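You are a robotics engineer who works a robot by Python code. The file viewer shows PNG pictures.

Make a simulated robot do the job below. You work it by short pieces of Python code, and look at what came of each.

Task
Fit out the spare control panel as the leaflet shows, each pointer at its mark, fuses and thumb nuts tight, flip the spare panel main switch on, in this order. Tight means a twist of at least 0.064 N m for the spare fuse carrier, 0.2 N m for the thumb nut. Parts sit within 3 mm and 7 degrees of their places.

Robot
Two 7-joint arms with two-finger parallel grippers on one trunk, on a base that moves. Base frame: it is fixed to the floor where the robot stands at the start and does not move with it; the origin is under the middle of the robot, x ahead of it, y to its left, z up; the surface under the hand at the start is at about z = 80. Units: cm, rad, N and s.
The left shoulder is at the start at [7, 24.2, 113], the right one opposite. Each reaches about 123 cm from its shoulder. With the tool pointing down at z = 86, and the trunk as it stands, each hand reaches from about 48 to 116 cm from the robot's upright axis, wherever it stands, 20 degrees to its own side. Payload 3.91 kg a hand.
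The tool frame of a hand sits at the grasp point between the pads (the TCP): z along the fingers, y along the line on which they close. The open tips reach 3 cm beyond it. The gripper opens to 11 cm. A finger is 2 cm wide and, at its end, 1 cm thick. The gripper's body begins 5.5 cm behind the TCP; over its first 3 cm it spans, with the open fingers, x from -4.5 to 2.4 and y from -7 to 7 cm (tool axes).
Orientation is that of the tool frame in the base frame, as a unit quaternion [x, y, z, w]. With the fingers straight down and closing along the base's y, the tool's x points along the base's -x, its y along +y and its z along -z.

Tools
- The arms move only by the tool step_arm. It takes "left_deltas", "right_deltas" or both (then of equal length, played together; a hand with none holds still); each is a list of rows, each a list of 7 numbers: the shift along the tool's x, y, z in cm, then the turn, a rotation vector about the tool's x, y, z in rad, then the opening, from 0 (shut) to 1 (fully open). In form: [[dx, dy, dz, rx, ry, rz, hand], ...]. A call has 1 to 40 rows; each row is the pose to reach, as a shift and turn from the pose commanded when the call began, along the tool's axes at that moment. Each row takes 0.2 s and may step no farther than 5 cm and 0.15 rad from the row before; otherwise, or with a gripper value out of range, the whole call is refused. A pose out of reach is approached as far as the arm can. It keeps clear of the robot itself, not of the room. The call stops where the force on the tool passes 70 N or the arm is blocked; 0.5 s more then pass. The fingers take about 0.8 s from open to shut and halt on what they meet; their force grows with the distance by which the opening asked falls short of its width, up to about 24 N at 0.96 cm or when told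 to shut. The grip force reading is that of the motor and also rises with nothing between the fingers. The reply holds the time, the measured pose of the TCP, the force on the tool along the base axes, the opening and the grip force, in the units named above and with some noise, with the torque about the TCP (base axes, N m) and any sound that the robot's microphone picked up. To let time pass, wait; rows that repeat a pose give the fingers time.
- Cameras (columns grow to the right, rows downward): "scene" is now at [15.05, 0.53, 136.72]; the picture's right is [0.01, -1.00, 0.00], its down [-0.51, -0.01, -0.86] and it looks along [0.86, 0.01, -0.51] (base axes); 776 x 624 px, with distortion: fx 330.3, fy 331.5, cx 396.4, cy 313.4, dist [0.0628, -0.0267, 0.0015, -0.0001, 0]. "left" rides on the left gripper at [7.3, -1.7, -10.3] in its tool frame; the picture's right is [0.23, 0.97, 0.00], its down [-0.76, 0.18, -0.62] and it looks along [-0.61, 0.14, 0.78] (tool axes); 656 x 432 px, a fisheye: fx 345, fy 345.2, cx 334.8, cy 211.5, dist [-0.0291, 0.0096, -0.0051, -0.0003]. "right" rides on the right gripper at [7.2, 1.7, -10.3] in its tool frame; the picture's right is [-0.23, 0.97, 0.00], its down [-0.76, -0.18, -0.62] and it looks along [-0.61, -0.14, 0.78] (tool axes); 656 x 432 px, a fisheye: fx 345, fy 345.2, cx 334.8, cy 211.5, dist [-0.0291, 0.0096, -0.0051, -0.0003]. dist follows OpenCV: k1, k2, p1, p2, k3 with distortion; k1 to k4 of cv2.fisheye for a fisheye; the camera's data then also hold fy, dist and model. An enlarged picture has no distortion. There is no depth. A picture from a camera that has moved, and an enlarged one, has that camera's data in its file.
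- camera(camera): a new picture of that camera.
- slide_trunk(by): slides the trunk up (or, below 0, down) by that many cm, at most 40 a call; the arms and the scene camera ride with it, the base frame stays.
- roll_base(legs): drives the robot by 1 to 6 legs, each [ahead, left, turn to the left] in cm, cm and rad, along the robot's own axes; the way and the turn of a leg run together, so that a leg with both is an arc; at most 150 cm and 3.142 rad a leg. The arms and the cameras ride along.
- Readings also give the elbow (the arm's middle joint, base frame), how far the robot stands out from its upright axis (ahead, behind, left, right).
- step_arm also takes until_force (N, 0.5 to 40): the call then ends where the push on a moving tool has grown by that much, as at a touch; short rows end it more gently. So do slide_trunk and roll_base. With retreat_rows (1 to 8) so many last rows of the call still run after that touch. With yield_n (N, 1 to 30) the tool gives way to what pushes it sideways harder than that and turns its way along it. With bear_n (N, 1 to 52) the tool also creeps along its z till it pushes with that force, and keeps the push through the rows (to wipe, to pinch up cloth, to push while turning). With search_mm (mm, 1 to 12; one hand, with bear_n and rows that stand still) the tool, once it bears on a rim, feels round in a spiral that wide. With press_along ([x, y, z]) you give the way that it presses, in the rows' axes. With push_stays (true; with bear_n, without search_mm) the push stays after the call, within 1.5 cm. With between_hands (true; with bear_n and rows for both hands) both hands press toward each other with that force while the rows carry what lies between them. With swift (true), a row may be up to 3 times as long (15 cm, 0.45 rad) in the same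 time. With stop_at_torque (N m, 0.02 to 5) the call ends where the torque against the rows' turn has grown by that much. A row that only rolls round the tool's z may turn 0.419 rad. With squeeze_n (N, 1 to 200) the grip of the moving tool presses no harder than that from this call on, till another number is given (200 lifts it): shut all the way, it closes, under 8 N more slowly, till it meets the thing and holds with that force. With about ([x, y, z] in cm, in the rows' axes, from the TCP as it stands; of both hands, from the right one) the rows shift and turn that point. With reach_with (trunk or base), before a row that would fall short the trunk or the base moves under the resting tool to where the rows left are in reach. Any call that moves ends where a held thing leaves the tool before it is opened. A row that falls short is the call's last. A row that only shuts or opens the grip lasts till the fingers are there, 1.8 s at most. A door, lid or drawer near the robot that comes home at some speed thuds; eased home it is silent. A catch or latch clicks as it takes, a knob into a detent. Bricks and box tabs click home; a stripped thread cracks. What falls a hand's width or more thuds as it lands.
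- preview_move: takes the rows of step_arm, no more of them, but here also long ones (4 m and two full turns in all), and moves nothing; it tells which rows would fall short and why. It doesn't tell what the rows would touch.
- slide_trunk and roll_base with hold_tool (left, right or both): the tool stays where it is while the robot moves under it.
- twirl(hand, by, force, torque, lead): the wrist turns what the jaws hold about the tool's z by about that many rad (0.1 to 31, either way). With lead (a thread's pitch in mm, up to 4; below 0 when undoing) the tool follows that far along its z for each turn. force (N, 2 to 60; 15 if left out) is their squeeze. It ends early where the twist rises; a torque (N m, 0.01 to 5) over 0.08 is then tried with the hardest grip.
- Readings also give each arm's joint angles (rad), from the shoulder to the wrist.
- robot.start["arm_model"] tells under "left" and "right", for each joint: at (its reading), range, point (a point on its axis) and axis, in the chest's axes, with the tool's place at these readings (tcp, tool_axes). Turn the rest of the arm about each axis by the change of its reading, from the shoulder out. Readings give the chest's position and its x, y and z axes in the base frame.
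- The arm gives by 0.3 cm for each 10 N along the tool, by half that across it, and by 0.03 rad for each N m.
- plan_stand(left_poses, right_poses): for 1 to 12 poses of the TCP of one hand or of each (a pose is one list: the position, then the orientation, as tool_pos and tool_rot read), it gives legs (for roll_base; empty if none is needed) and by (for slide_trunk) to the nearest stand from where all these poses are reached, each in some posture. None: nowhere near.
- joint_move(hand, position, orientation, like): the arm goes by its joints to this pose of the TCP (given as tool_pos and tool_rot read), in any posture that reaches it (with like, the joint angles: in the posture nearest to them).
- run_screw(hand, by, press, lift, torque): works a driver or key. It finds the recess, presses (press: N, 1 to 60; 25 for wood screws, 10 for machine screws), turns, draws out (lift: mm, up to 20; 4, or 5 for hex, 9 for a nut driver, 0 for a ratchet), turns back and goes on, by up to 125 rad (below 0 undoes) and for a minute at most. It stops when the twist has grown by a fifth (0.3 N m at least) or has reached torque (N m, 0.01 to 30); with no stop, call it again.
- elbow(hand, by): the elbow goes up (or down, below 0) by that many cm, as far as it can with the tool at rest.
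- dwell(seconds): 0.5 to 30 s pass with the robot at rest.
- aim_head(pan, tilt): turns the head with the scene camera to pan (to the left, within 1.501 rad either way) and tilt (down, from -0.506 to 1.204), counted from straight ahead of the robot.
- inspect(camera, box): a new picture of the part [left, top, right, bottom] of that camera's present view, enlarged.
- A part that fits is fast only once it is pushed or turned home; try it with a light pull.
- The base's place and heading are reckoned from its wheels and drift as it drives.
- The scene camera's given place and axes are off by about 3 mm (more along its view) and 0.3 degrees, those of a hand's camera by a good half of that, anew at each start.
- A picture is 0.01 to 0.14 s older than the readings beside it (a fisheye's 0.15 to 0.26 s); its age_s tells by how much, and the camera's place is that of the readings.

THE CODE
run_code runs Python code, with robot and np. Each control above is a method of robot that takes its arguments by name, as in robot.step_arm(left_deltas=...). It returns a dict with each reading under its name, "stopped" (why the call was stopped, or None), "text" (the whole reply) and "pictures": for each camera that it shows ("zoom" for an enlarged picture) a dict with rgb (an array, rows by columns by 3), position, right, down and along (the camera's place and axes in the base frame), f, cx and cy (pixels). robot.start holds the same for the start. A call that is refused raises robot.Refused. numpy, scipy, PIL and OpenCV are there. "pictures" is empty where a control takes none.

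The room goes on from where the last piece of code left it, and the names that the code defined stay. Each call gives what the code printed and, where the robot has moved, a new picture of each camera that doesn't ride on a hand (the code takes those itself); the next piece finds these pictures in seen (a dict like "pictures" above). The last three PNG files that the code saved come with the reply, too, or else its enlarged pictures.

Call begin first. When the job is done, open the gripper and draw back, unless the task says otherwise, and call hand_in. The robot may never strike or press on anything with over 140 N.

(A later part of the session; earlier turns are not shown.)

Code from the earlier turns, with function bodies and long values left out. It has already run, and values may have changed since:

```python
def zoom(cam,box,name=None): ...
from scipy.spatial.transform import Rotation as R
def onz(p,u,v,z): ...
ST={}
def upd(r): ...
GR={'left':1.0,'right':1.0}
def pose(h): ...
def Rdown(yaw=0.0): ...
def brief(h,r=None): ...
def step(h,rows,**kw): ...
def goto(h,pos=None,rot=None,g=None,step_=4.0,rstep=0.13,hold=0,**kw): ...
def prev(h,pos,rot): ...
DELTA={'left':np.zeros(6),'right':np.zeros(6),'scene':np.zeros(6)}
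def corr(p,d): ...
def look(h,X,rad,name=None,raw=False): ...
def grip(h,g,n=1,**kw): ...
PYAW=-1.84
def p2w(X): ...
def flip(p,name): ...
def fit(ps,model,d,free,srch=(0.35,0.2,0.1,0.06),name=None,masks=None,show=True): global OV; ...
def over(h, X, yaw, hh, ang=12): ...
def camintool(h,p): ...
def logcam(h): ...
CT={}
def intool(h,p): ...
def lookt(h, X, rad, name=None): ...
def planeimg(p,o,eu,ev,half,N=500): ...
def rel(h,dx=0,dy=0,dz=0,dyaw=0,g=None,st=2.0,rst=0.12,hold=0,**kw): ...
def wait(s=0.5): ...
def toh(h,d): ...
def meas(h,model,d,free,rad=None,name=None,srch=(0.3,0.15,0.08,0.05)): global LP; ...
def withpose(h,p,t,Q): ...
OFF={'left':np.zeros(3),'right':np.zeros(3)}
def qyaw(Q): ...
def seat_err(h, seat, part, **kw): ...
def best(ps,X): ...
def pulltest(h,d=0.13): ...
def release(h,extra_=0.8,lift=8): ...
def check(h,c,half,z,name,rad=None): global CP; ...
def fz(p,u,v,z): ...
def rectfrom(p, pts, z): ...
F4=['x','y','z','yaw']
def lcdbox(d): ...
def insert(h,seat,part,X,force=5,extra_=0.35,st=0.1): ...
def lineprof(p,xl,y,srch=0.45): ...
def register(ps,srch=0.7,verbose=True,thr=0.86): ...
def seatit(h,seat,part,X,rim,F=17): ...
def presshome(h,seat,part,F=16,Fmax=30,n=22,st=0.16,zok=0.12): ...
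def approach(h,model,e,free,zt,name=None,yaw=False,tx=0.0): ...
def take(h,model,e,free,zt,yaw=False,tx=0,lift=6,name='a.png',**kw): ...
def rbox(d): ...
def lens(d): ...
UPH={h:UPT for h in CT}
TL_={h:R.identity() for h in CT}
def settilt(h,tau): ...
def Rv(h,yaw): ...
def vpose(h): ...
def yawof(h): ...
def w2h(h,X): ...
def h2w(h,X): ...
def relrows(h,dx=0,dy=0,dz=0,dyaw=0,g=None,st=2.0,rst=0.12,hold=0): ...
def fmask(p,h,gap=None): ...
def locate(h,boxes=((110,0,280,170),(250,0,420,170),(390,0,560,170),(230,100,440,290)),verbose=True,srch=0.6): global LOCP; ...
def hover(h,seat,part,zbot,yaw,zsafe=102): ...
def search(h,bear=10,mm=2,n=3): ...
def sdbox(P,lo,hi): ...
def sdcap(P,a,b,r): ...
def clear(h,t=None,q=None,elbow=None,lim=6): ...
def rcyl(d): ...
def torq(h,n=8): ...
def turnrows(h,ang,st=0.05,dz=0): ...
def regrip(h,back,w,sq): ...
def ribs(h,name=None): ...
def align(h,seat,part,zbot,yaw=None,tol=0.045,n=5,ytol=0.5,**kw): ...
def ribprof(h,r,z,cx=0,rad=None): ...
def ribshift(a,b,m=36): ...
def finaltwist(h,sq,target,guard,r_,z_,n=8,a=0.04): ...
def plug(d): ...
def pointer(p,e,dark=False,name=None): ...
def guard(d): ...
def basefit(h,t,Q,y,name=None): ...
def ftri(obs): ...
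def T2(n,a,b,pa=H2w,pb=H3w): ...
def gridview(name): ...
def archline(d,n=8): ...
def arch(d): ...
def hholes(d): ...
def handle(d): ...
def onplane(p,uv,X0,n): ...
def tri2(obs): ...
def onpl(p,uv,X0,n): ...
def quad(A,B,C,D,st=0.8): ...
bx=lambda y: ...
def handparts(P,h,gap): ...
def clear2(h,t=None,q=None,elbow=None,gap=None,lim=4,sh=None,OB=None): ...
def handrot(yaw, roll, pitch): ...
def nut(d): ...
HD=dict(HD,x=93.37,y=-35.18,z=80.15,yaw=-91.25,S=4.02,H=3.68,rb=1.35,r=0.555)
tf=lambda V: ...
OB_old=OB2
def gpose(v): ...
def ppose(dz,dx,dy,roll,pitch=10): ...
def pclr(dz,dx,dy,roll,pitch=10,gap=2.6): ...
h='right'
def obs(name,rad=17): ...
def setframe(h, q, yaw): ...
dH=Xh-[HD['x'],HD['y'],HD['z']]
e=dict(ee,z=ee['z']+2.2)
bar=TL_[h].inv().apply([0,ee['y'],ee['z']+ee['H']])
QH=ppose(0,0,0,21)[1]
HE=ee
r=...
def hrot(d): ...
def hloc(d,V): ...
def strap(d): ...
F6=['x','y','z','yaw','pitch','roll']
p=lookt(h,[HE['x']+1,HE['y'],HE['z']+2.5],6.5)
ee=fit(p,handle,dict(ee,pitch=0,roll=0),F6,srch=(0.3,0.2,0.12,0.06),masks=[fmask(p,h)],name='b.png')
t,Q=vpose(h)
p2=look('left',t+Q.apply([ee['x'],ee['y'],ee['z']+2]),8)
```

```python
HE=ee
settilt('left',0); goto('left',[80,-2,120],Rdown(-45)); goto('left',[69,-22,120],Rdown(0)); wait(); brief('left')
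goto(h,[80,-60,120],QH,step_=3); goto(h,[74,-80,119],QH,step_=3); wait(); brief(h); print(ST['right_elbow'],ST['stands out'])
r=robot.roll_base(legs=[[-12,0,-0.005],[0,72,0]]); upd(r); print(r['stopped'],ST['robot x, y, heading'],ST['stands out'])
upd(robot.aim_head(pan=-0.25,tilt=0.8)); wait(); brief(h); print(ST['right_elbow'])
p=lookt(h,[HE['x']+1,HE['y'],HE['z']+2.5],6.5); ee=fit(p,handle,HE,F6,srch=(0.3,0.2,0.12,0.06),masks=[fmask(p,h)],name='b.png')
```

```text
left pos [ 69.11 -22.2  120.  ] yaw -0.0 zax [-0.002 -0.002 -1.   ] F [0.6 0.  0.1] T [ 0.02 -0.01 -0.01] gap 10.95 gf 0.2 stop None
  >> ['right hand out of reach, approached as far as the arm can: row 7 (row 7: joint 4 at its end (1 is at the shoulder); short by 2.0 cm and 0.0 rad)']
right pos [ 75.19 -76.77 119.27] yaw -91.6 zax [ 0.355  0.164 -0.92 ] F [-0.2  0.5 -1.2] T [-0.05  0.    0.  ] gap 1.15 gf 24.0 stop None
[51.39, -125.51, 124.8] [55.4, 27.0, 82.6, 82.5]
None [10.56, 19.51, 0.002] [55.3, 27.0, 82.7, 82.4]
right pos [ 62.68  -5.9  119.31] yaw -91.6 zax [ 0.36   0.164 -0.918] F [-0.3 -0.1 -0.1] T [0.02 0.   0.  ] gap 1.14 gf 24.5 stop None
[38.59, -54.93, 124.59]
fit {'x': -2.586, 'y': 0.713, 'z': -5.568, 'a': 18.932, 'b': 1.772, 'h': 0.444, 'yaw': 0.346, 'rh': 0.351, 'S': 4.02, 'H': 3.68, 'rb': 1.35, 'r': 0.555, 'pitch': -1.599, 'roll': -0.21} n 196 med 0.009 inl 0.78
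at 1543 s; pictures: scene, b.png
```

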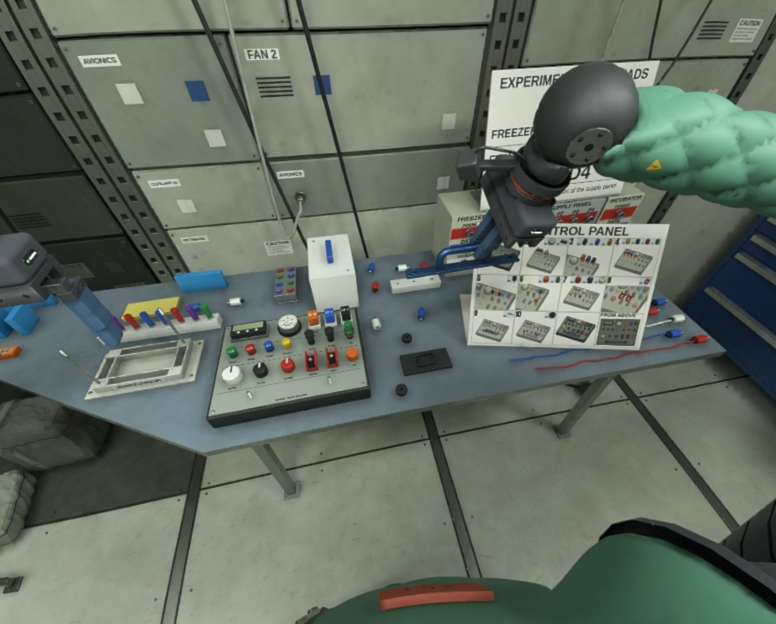

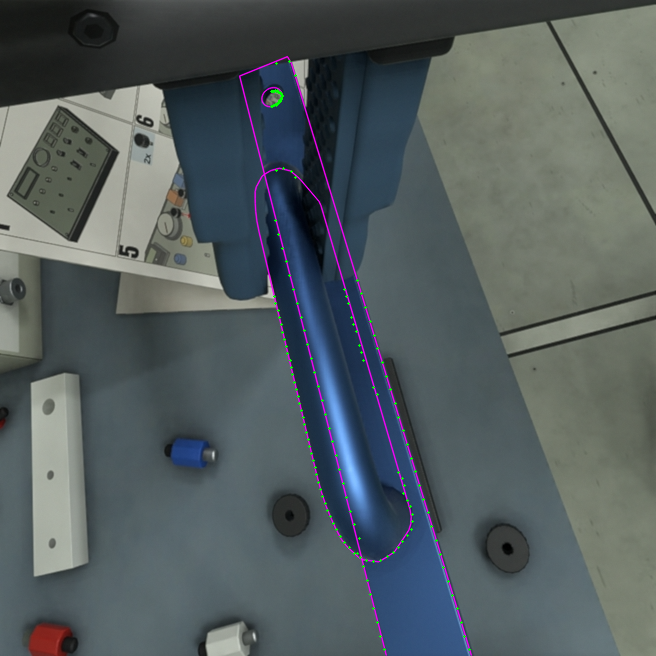

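```python
sp=corr(seen['scene'],DELTA['scene']) if 'scene' in DELTA else seen['scene']
for n,uv in (('plate front L',(404,375)),('plate front R',(453,369)),('edge',(470,401)),('nut1',(401,390)),('nut2',(406,338)),('blue lead end',(510,360))): print(n,onz(sp,*uv,80.5).round(1))
ee['pitch']=-1.5; ee['z']=-5.5; ee['y']=0.68
Qv=R.from_euler('z',-91.5,degrees=True)*hrot(ee).inv(); qh=Qv*UPH[h]
Xt=np.array([61.7,-8.0,80.1])-Qv.apply([ee['x'],ee['y'],ee['z']]); print(Xt,prev(h,Xt,qh)['text'])
OB2=OB_old
goto(h,Xt+[1,0,20],qh,step_=3); print(ST['right_elbow'],clear2(h,lim=10))
goto(h,Xt+[0,0,5],qh,step_=2,until_force=5); wait(); brief(h); print(ST['right_elbow'],clear2(h,lim=10))
zoom('scene',[360,280,560,440],'a.png')
```

```text
plate front L [67.   4.7 80.5]
plate front R [65.8 -7.4 80.5]
edge [56.9 -8.  80.5]
nut1 [63.3  6.4 80.5]
nut2 [77.9  1.1 80.5]
blue lead end [ 64.9 -22.   80.5]
right hand would fall short: row 1 (row 1: joint 4 at its end (1 is at the shoulder); short by 33.0 cm and 0.017 rad; another posture of the arm reaches the last pose; with reach_with the robot looks for a place from which the rows are in reach)
[ 60.913 -10.705  85.528] right hand would fall short: row 1 (row 1: joint 4 at its end (1 is at the shoulder); short by 33.0 cm and 0.017 rad; another posture of the arm reaches the last pose; with reach_with the robot looks for a place from which the rows are in reach)
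  >> ['right hand out of reach, approached as far as the arm can: row 2 (row 2: joint 4 at its end (1 is at the shoulder); short by 3.0 cm and 0.0 rad)']
[38.11, -55.01, 124.47] []
  >> ['right hand out of reach, approached as far as the arm can: row 2 (row 2: joint 4 at its end (1 is at the shoulder); short by 2.0 cm and 0.0 rad)']
right pos [ 62.95  -6.37 116.88] yaw -91.5 zax [ 0.348  0.166 -0.923] F [-0.1  0.  -0.9] T [-0.03  0.03 -0.03] gap 1.14 gf 24.0 stop None
[37.79, -55.06, 123.9] []
at 1545 s; pictures: scene, a.png
```

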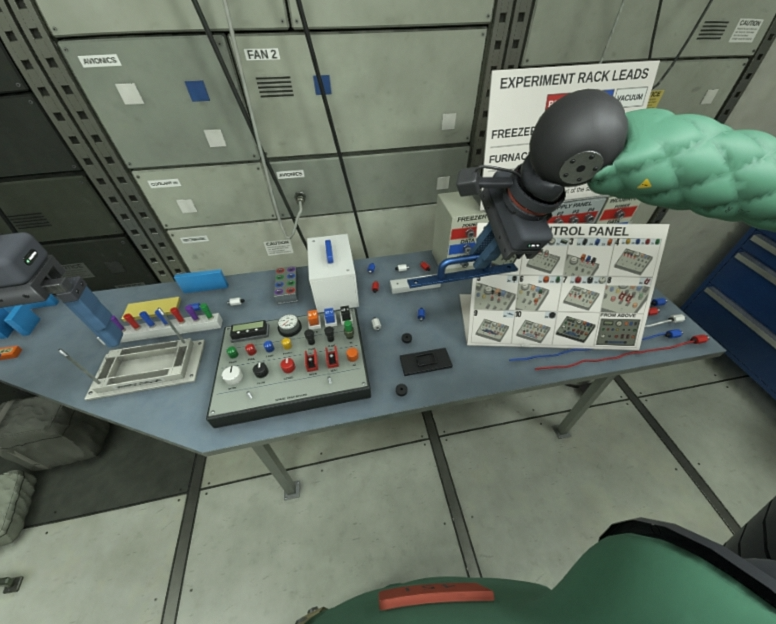

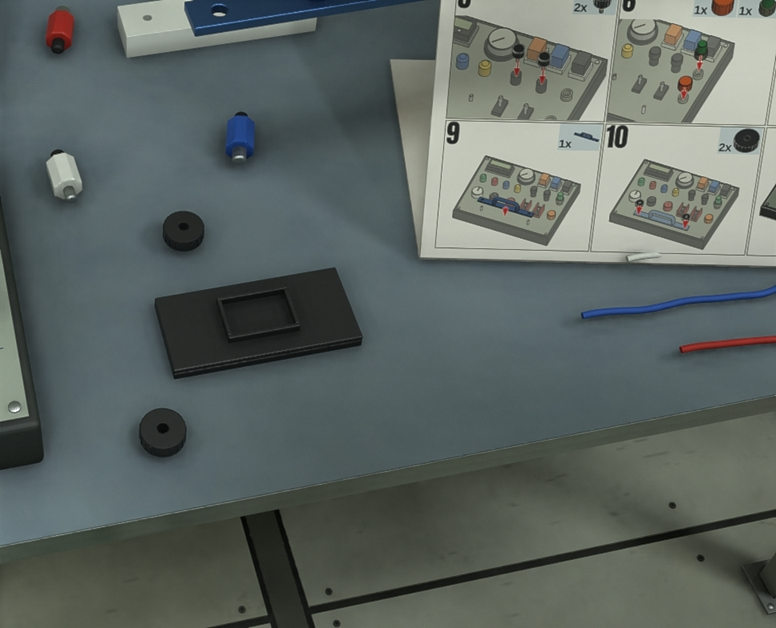

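```python
r=robot.roll_base(legs=[[-0.5,6,0]]); upd(r); print(r['stopped'],ST['robot x, y, heading'])
goto(h,[68,-6,112],qh,step_=3); print(ST['right_elbow'],clear2(h,lim=10))
goto(h,Xt+[4,0,14],qh,step_=3,until_force=5); print(ST['right_elbow'],clear2(h,lim=10)); print(prev(h,Xt,qh)['text'])
goto(h,Xt+[0,0,4],qh,step_=2,until_force=5); wait(); brief(h); print(ST['right_elbow'],clear2(h,lim=10),ST['right_joint angles'])
p=lookt(h,[HE['x']+1,HE['y'],HE['z']+2.5],6.5); ee=fit(p,handle,ee,F6,srch=(0.3,0.2,0.12,0.06),masks=[fmask(p,h)],name='b.png')
zoom('scene',[380,300,580,460],'a.png')
```

```text
None [10.32, 25.45, -0.005]
[32.26, -50.71, 122.81] []
[25.27, -52.15, 123.11] []
every row is in reach
every row is in reach
right pos [ 61.   -10.63  89.56] yaw -91.5 zax [ 0.36   0.188 -0.914] F [ 0.1 -0.8 -1.2] T [-0.02 -0.01  0.02] gap 1.14 gf 23.5 stop None
[24.45, -52.39, 121.06] [] [0.871, 1.473, -1.358, 2.414, -2.238, 0.946, -0.471]
fit {'x': -2.549, 'y': 0.717, 'z': -5.708, 'a': 18.932, 'b': 1.772, 'h': 0.444, 'yaw': -0.273, 'rh': 0.351, 'S': 4.02, 'H': 3.68, 'rb': 1.35, 'r': 0.555, 'pitch': -3.275, 'roll': -0.738} n 199 med 0.004 inl 0.88
at 1559 s; pictures: scene, b.png, a.png
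```

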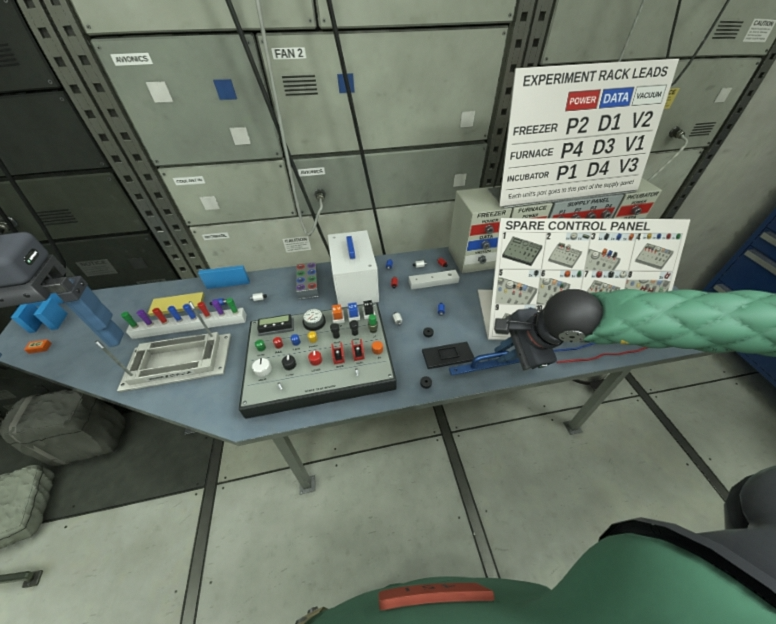

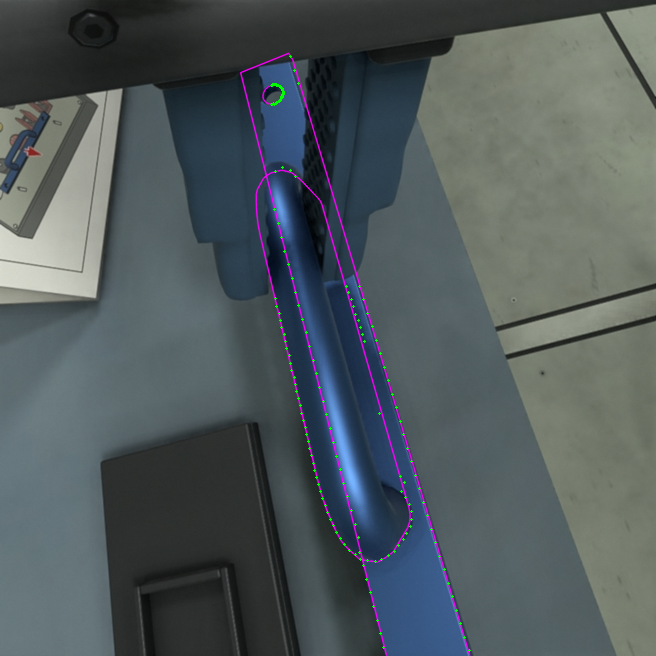

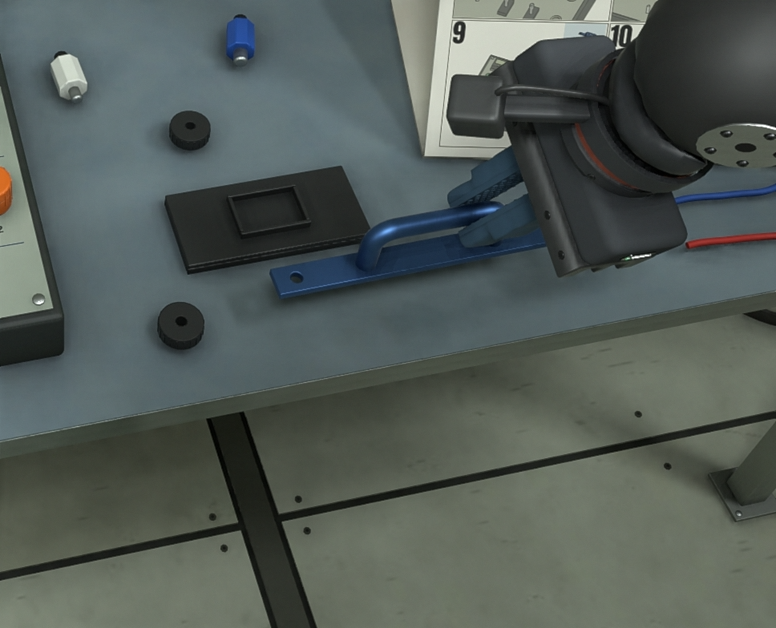

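```python
rel(h,dz=-3.0,st=0.5,until_force=3); wait()
r=rel(h,dz=-1.6,st=0.12,until_force=3.5); wait(); brief(h)
p=lookt(h,[HE['x']+1,HE['y'],HE['z']+2.5],6.5); ee=fit(p,handle,dict(ee,pitch=-1.5,z=-5.45),F6,srch=(0.3,0.2,0.12,0.06),masks=[fmask(p,h)],name='b.png')
t,Q=vpose(h); print('world',t+Q.apply([ee['x'],ee['y'],ee['z']]),(Q*hrot(ee)).as_euler('ZYX',degrees=True))
if r['stopped'] and abs((Q*hrot(ee)).as_euler('ZYX',degrees=True)[1])<1.3:
    grip(h,1.6/11); wait(); grip(h,3.0/11); wait(); brief(h)
    step(h,[[0,0,-0.5*(i+1),0,0,0,GR[h]] for i in range(10)],until_force=4); rel(h,dz=6); wait(); brief(h)
zoom('scene',[380,300,580,460],'a.png')
```

```text
>> ["stopped in row 13 (right hand): the force on the tool changed by as much as was asked; the commanded pose now lies on the row's line, as far along as the tool got"]
right pos [ 61.08 -10.41  85.53] yaw -91.5 zax [ 0.36   0.188 -0.914] F [ 0.1  0.1 -0.1] T [ 0.01 -0.01  0.02] gap 1.14 gf 24.2 stop None
fit {'x': -2.467, 'y': 0.749, 'z': -5.686, 'a': 18.932, 'b': 1.772, 'h': 0.444, 'yaw': -0.465, 'rh': 0.351, 'S': 4.02, 'H': 3.68, 'rb': 1.35, 'r': 0.555, 'pitch': -4.057, 'roll': -0.275} n 199 med 0.002 inl 0.86
world [61.908 -7.814 79.912] [-91.976  -2.543  -0.183]
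at 1565 s; pictures: scene, b.png, a.png
```

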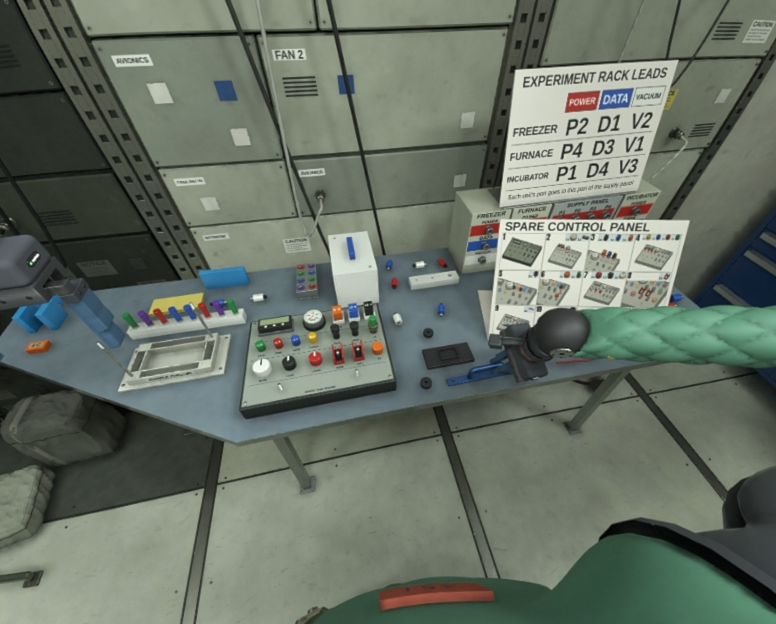

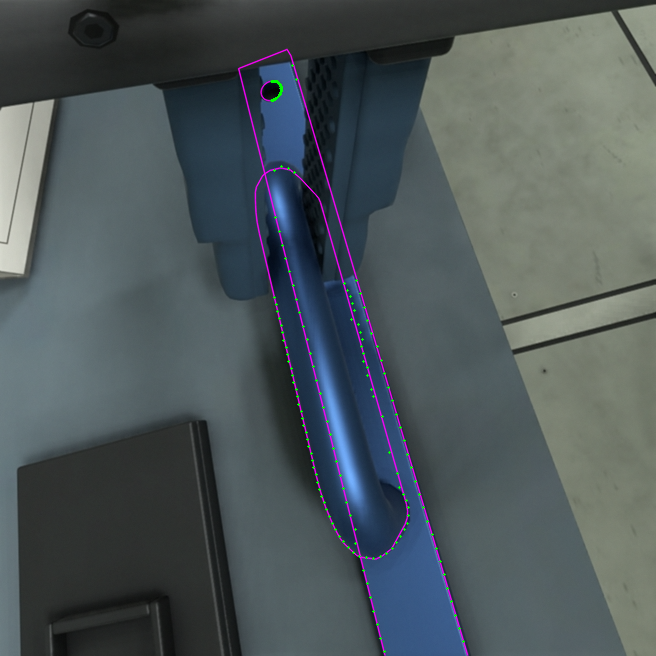

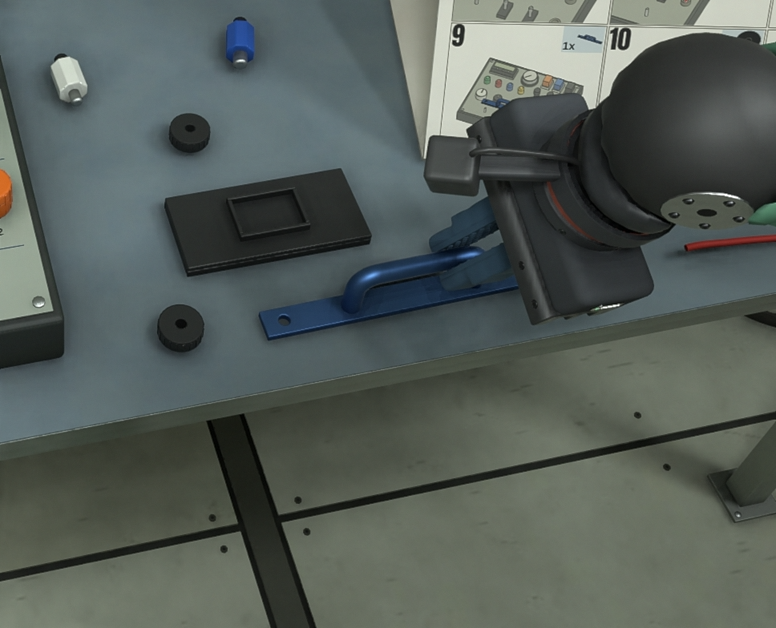

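```python
r=rel(h,dz=-0.12,st=0.06); wait(); print(ST['right_mean force'])
grip(h,1.6/11); wait(); grip(h,3.0/11); wait(); brief(h)
step(h,[[0,0,-0.5*(i+1),0,0,0,GR[h]] for i in range(8)],until_force=4); wait(); brief(h)
p=lookt(h,[HE['x']+1,HE['y']+1.5,HE['z']-1.5],9); flip(p,'b.png')
settilt(h,0); goto(h,[60,-20,102],Rdown(-70)); goto(h,[54,-27,118],Rdown(0),g=1.0); wait(); brief(h)
zoom('scene',[380,300,580,460],'a.png')
```

```text
[-0.39, 0.11, 0.9]
right pos [ 61.07 -10.33  85.3 ] yaw -91.5 zax [ 0.366  0.187 -0.911] F [ 0.1 -0.7  0.3] T [ 0.03 -0.01  0.01] gap 3.06 gf 0.1 stop None
right pos [ 59.63 -11.12  89.07] yaw -91.5 zax [ 0.366  0.187 -0.911] F [-0.6  0.7 -0.7] T [-0.01  0.02  0.01] gap 3.06 gf 0.1 stop None
right pos [ 54.06 -27.1  118.05] yaw -0.3 zax [-0.002  0.    -1.   ] F [-0.2 -0.3  0.4] T [ 0.02 -0.01  0.01] gap 10.96 gf 0.1 stop None
at 1576 s; pictures: scene, b.png, a.png
```

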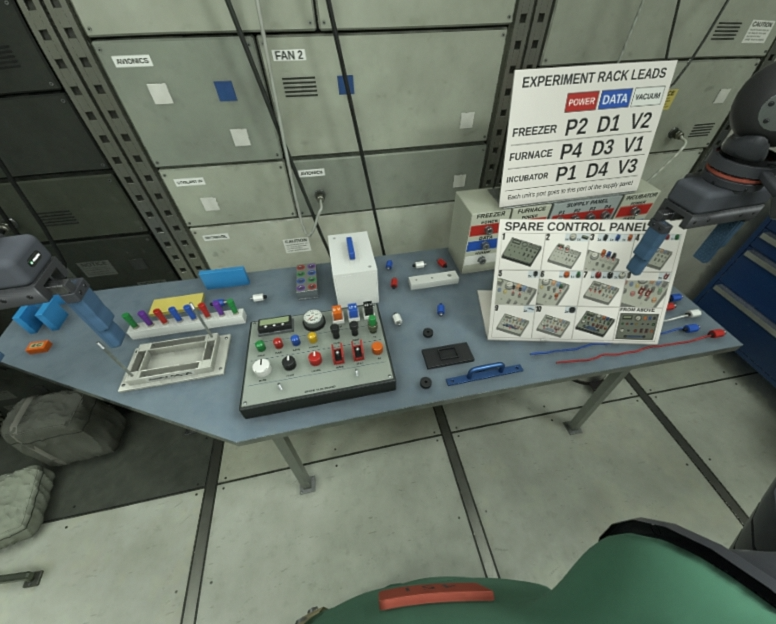

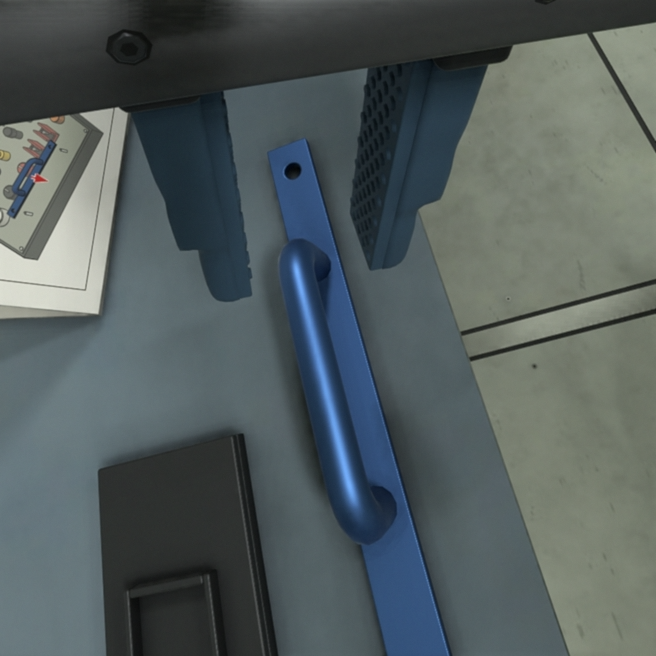

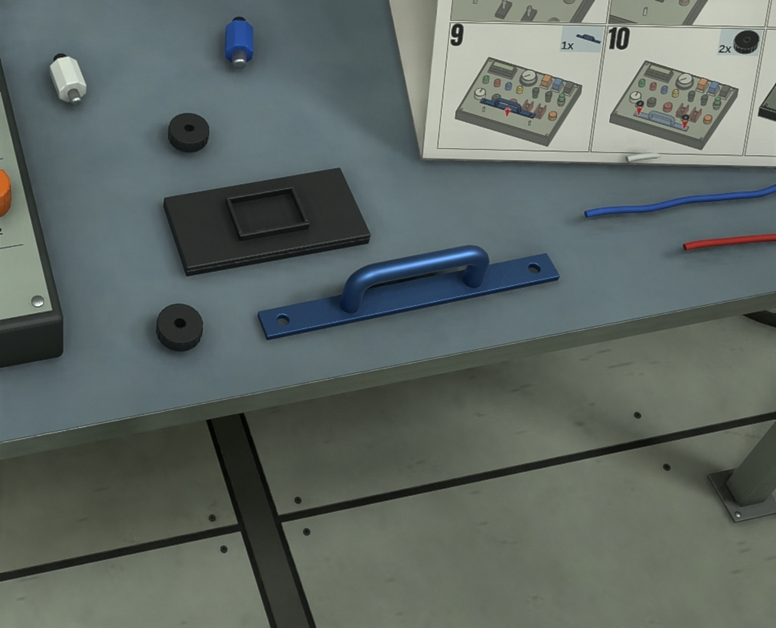

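```python
h='left'; settilt(h,0); upd(robot.aim_head(pan=0.0,tilt=0.75))
goto(h,[66,40,112],Rdown(0)); goto(h,p2w([-5,0,14]),Rdown(PYAW)); wait(); brief(h)
def rereg(h,n=3,srch=1.6):
    o=[];y=[]
    for i in range(n):
        wait(); t0,Q0=vpose(h); t,Q=locate(h,srch=srch if i==0 else 0.6,verbose=(i==0)); OFF[h]=t-t0; o.append(t-t0); y.append((Q*Q0.inv()).as_rotvec())
    OFF[h]=np.mean(o,0); print('OFF',OFF[h],np.std(o,0),'rot deg',np.degrees(np.mean(y,0)))
rereg(h)
check(h,(-5,0),12,0,'a.png',rad=9);
```

```text
left pos [70.71 30.67 98.85] yaw -1.7 zax [-0.    -0.002 -1.   ] F [ 0.2 -0.5  0.9] T [0.   0.01 0.01] gap 10.95 gf 0.0 stop None
reg ['FAIL', 'FLOW', 'FUSE1', 'J1', 'J2', 'LEVEL', 'LINK', 'MAIN', 'MODE', 'POWER', 'SPARE', 'TEST'] 0 lamps 0 line pts; w [-0.995  0.578 -0.068] [0.0007, 0.0021, 0.0121] med res 0.48
OFF [-0.92   0.619  0.066] [0.004 0.002 0.002] rot deg [0.039 0.1   0.697]
at 1583 s; pictures: scene, a.png
```

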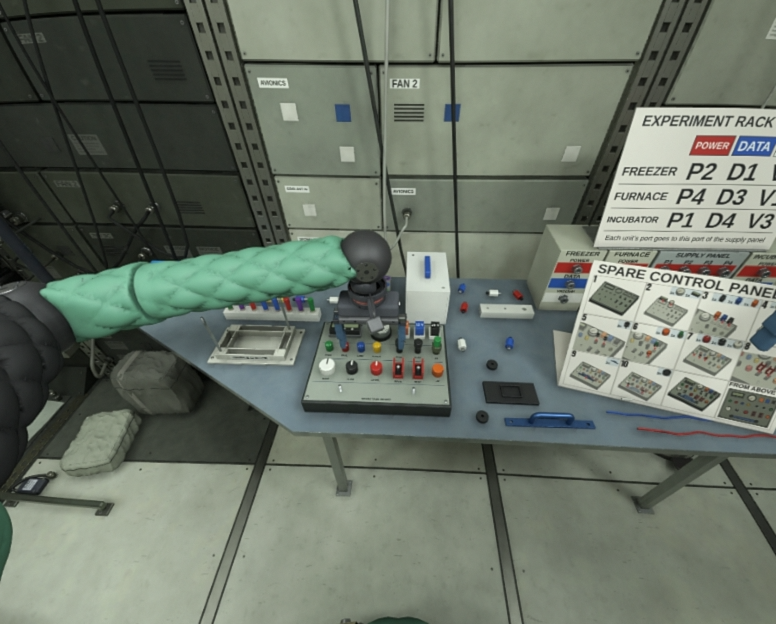

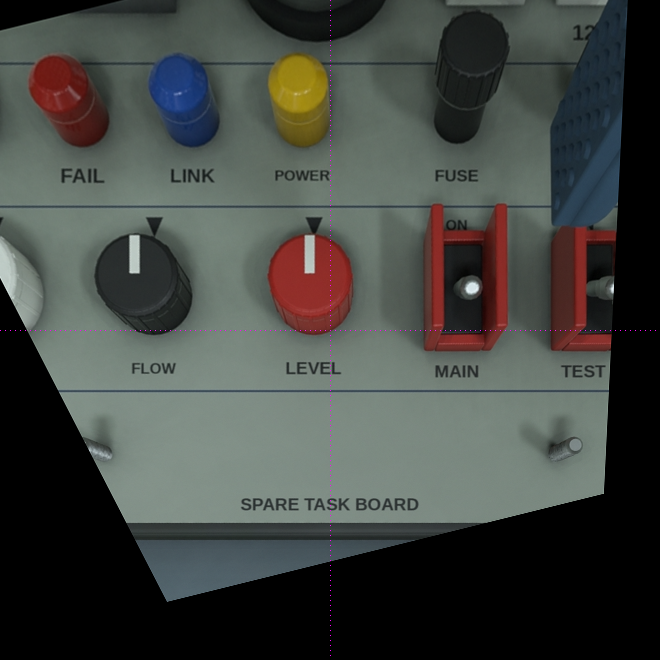

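```python
YOFF={'left':0.7,'right':0.7}
def locate(h,boxes=((110,0,280,170),(250,0,420,170),(390,0,560,170),(230,100,440,290)),verbose=True,srch=0.6):
    t,Q=vpose(h); t=t+OFF[h]; Q=R.from_euler('z',YOFF[h],degrees=True)*Q
    ps=[withpose(h,zoom(h,b),t,Q) for b in boxes]
    w,pc=register(ps,srch=srch,verbose=verbose)
    if w is None: return None
    Q2=R.from_rotvec(w[3:])*Q; t2=pc[0]['position']-Q2.apply(CT[h][0])
    global LOCP; LOCP=pc
    return t2,Q2
def hover(h,seat,part,zbot,yaw,zsafe=102):
    Rt=Rv(h,yaw+PYAW-YOFF[h]); Q=Rt*UPH[h].inv(); X=p2w([seat[0],seat[1],zbot])-Q.apply(part)-OFF[h]
    p,q=pose(h)
    if p[2]<zsafe-0.5: goto(h,[p[0],p[1],zsafe],q)
    goto(h,[X[0],X[1],zsafe],Rt)
    goto(h,X+[0,0,3],Rt); goto(h,X,Rt,step_=1.5); wait(); brief(h)
def handleY(d): return handle(dict(d,yaw=d['yaw']-90))
def strapY(d): return strap(dict(d,yaw=d['yaw']-90))
def archY(d): return arch(dict(d,yaw=d['yaw']-90))
HW=dict(HD,x=61.9,y=-7.8,z=80.1,yaw=-2.0,pitch=0,roll=0)
goto(h,[64,10,102],Rdown(-2)); goto(h,[62.5,-7.8,94],Rdown(-2),until_force=8); wait(); brief(h); print(ST['left_elbow'],clear2(h,lim=10))
def hpics(h,e,rad=4.2):
    return [lookt(h,hloc(dict(e,yaw=e['yaw']-90),[s,0,1.2]),rad) for s in(-6.2,0,6.2)]
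def hmeas(h,e,free,srch=(0.3,0.15,0.08,0.05),name=None,model=None):
    ps=hpics(h,e); global HP; HP=ps
    return fit(ps,model or handleY,e,free,srch=srch,masks=[fmask(p,h) for p in ps],name=name)
e=toh(h,HW); e=hmeas(h,e,F4,srch=(0.6,0.3,0.15,0.08),model=strapY)
e=hmeas(h,e,F4+['a','b','h','rh','S','H','rb','r'],srch=(0.15,0.08,0.05),name='a.png')
```

```text
left pos [62.36 -7.89 93.95] yaw -1.8 zax [ 0.  0. -1.] F [ 0.8 -0.1  0.5] T [ 0.01 -0.04 -0.01] gap 10.95 gf 0.1 stop None
[68.43, 42.42, 110.65] []
fit {'x': -0.659, 'y': 0.063, 'z': -13.723, 'a': 18.932, 'b': 1.772, 'h': 0.444, 'yaw': 0.552, 'rh': 0.351, 'S': 4.02, 'H': 3.68, 'rb': 1.35, 'r': 0.555, 'pitch': 0, 'roll': 0} n 395 med 0.015 inl 0.79
fit {'x': -0.649, 'y': 0.065, 'z': -13.988, 'a': 18.968, 'b': 1.671, 'h': 0.683, 'yaw': 0.554, 'rh': 0.376, 'S': 4.072, 'H': 4.005, 'rb': 1.431, 'r': 0.53, 'pitch': 0, 'roll': 0} n 543 med 0.004 inl 0.97
at 1594 s; pictures: scene, a.png
```

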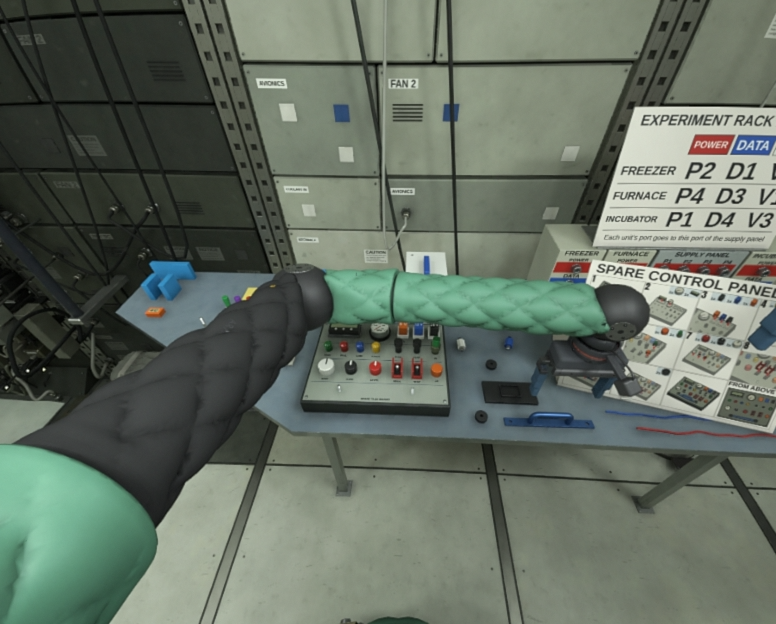

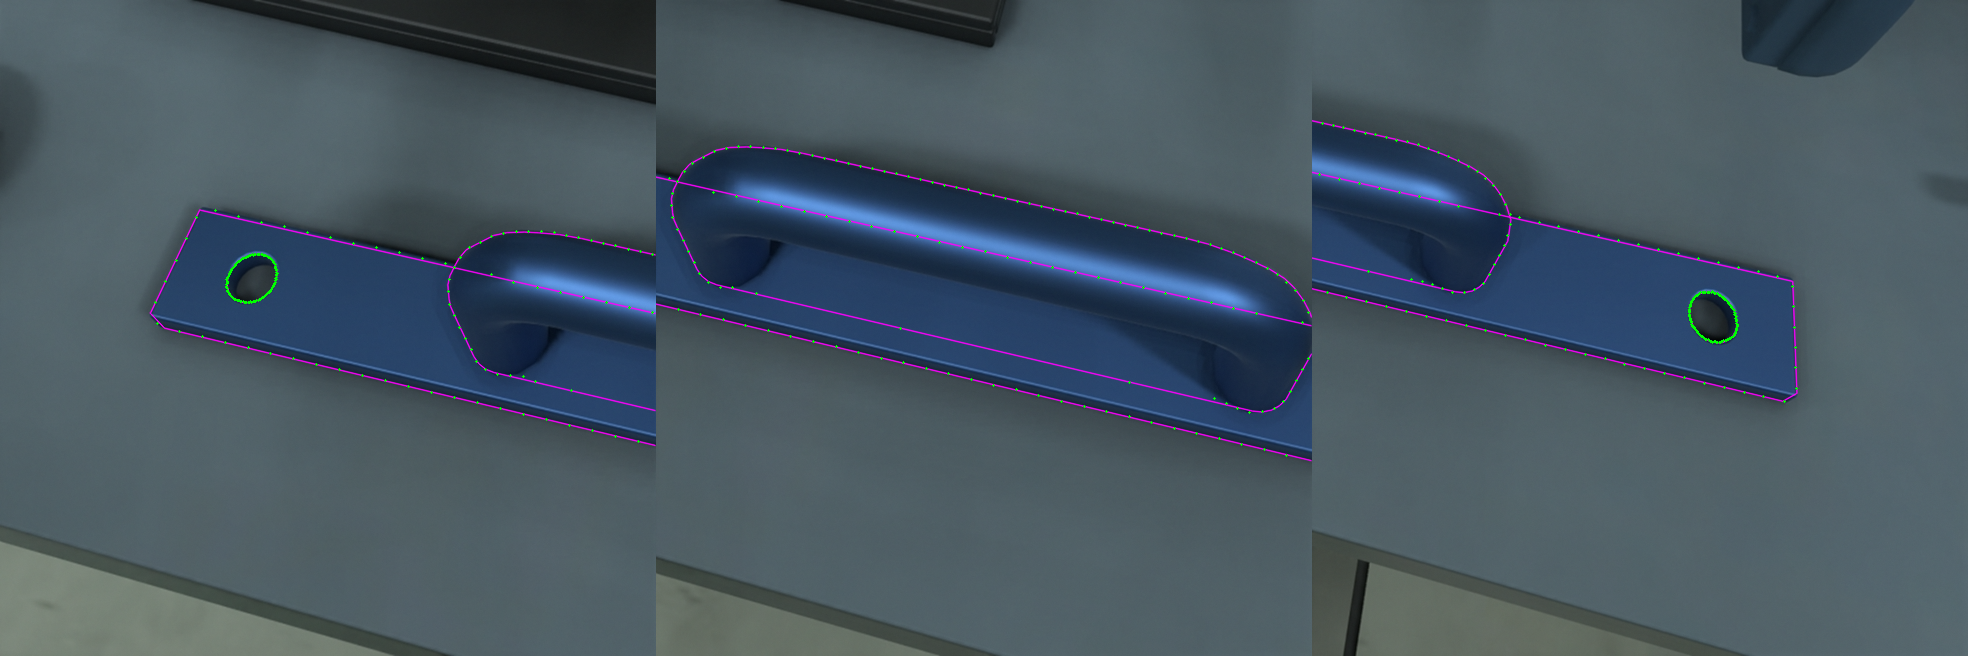

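```python
e.update(z=e['z']+e['h']-0.5,H=e['H']-(e['h']-0.5),h=0.5,b=1.75)
e=hmeas(h,e,F4,srch=(0.1,0.05))
rel(h,e['x'],e['y'],0,e['yaw']); r=rel(h,dz=e['z']+9,st=1.0,until_force=4); wait(); print(ST['left_elbow'])
e=hmeas(h,dict(e,x=0,y=0,z=-9,yaw=0),F4)
rel(h,e['x'],e['y'],0,e['yaw']); r=rel(h,dz=e['z']+3.75,st=0.5,until_force=3); wait(); brief(h); print(ST['left_elbow'])
e=hmeas(h,dict(e,x=0,y=0,z=-3.75,yaw=0),F4,name='a.png')
```

```text
fit {'x': -0.654, 'y': 0.066, 'z': -13.795, 'a': 18.968, 'b': 1.75, 'h': 0.5, 'yaw': 0.535, 'rh': 0.376, 'S': 4.072, 'H': 3.822, 'rb': 1.431, 'r': 0.53, 'pitch': 0, 'roll': 0} n 542 med 0.004 inl 0.99
[67.55, 42.57, 108.21]
fit {'x': -0.006, 'y': -0.017, 'z': -8.957, 'a': 18.968, 'b': 1.75, 'h': 0.5, 'yaw': 0.544, 'rh': 0.376, 'S': 4.072, 'H': 3.822, 'rb': 1.431, 'r': 0.53, 'pitch': 0, 'roll': 0} n 531 med 0.005 inl 0.98
left pos [61.77 -7.65 83.95] yaw -1.4 zax [-0.002  0.002 -1.   ] F [-1.1  0.7 -0.6] T [ 0.03 -0.01  0.04] gap 10.95 gf 0.0 stop None
[66.43, 42.2, 105.99]
fit {'x': -0.001, 'y': -0.079, 'z': -3.791, 'a': 18.968, 'b': 1.75, 'h': 0.5, 'yaw': 0.081, 'rh': 0.376, 'S': 4.072, 'H': 3.822, 'rb': 1.431, 'r': 0.53, 'pitch': 0, 'roll': 0} n 375 med 0.006 inl 0.87
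at 1600 s; pictures: scene, a.png
```

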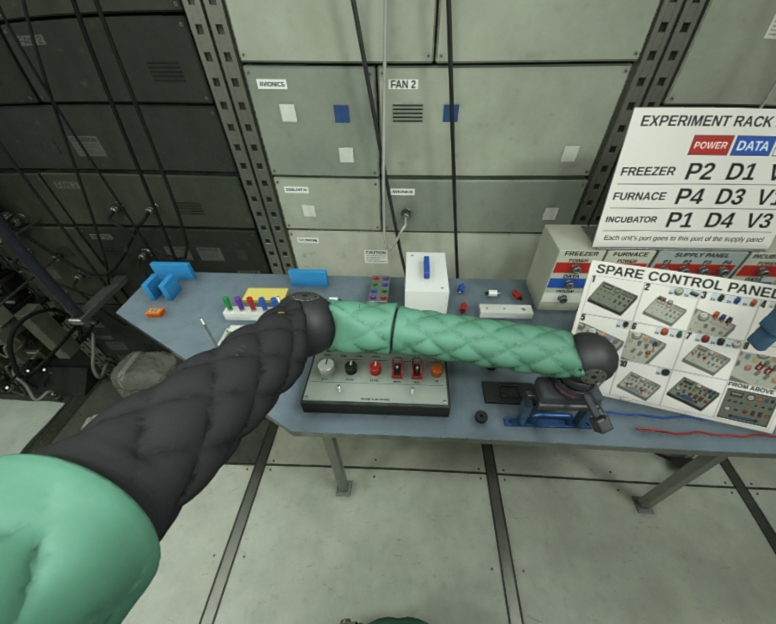

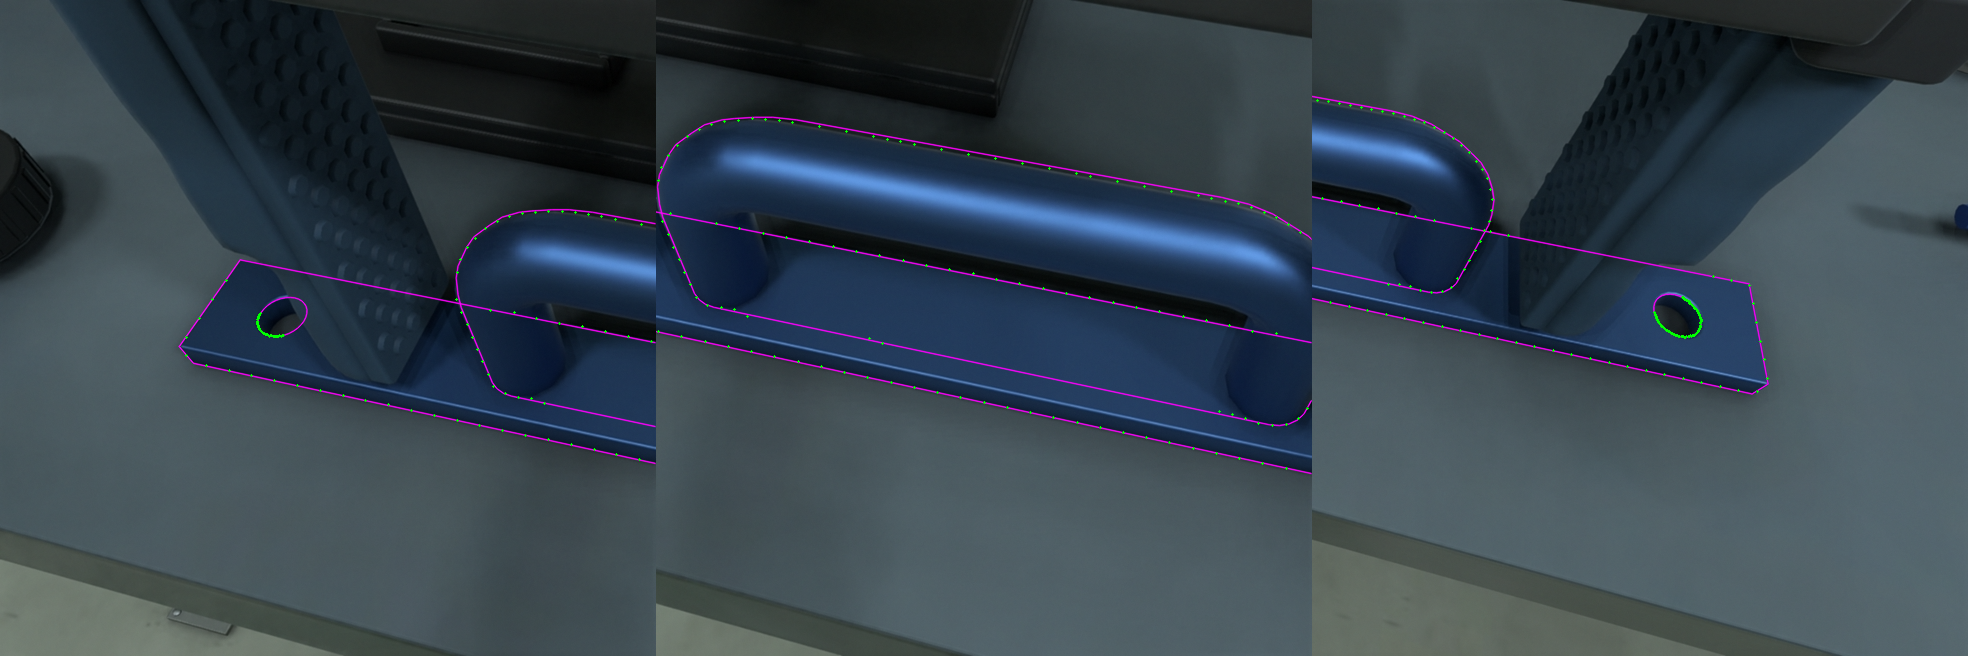

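```python
grip(h,0.0); wait(); brief(h)
e=hmeas(h,dict(e,y=0),F4,srch=(0.15,0.08,0.05))
rel(h,dz=1.0,st=0.5); rel(h,dz=5); wait(); brief(h)
e=hmeas(h,e,F4+['H'],srch=(0.15,0.08,0.05)); e6=hmeas(h,e,F6,srch=(0.1,0.05),name='a.png')
part=np.array([e['x'],e['y'],e['z']]); seat=[-9.51,0,0]
hover(h,seat,part,3.6,-e['yaw'],zsafe=101)
e=hmeas(h,e,F4,srch=(0.15,0.08,0.05),name='b.png'); part=np.array([e['x'],e['y'],e['z']])
X,Q,t=seat_err(h,seat,part)
```

```text
left pos [61.8  -7.75 83.83] yaw -1.0 zax [ 0.004  0.004 -1.   ] F [0.8 0.5 0.9] T [ 0.03 -0.01  0.02] gap 9.05 gf 23.8 stop None
fit {'x': 0.016, 'y': -0.024, 'z': -3.712, 'a': 18.968, 'b': 1.75, 'h': 0.5, 'yaw': -0.356, 'rh': 0.376, 'S': 4.072, 'H': 3.822, 'rb': 1.431, 'r': 0.53, 'pitch': 0, 'roll': 0} n 449 med 0.006 inl 0.89
left pos [61.82 -7.83 89.93] yaw -1.0 zax [ 0.004  0.004 -1.   ] F [ 0.  -0.5 -1.7] T [ 0.02  0.01 -0.03] gap 9.05 gf 23.9 stop None
fit {'x': 0.015, 'y': -0.025, 'z': -3.701, 'a': 18.968, 'b': 1.75, 'h': 0.5, 'yaw': -0.394, 'rh': 0.376, 'S': 4.072, 'H': 3.718, 'rb': 1.431, 'r': 0.53, 'pitch': 0, 'roll': 0} n 459 med 0.005 inl 0.98
fit {'x': 0.012, 'y': -0.011, 'z': -3.696, 'a': 18.968, 'b': 1.75, 'h': 0.5, 'yaw': -0.481, 'rh': 0.376, 'S': 4.072, 'H': 3.718, 'rb': 1.431, 'r': 0.53, 'pitch': -0.174, 'roll': -0.029} n 460 med 0.005 inl 0.98
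left pos [66.69 30.1  91.88] yaw -2.4 zax [ 0.002 -0.    -1.   ] F [-0.1  0.4 -0.6] T [-0.04  0.    0.01] gap 9.05 gf 23.9 stop None
fit {'x': 0.02, 'y': -0.026, 'z': -3.701, 'a': 18.968, 'b': 1.75, 'h': 0.5, 'yaw': -0.405, 'rh': 0.376, 'S': 4.072, 'H': 3.718, 'rb': 1.431, 'r': 0.53, 'pitch': 0, 'roll': 0} n 461 med 0.005 inl 0.97
reg ['BOARD', 'FAIL', 'FUSE1', 'J2', 'LINK', 'POWER', 'SPARE', 'TASK'] 0 lamps 13 line pts; w [ 0.123 -0.085  0.043] [0.0003, 0.0002, -0.0009] med res 0.15
part at [-9.536 -0.038  3.586] hand yaw on panel 0.08 tilt [-0.002 -0.   ] map-reading [-0.799  0.531  0.107]
at 1611 s; pictures: scene, a.png, b.png
```

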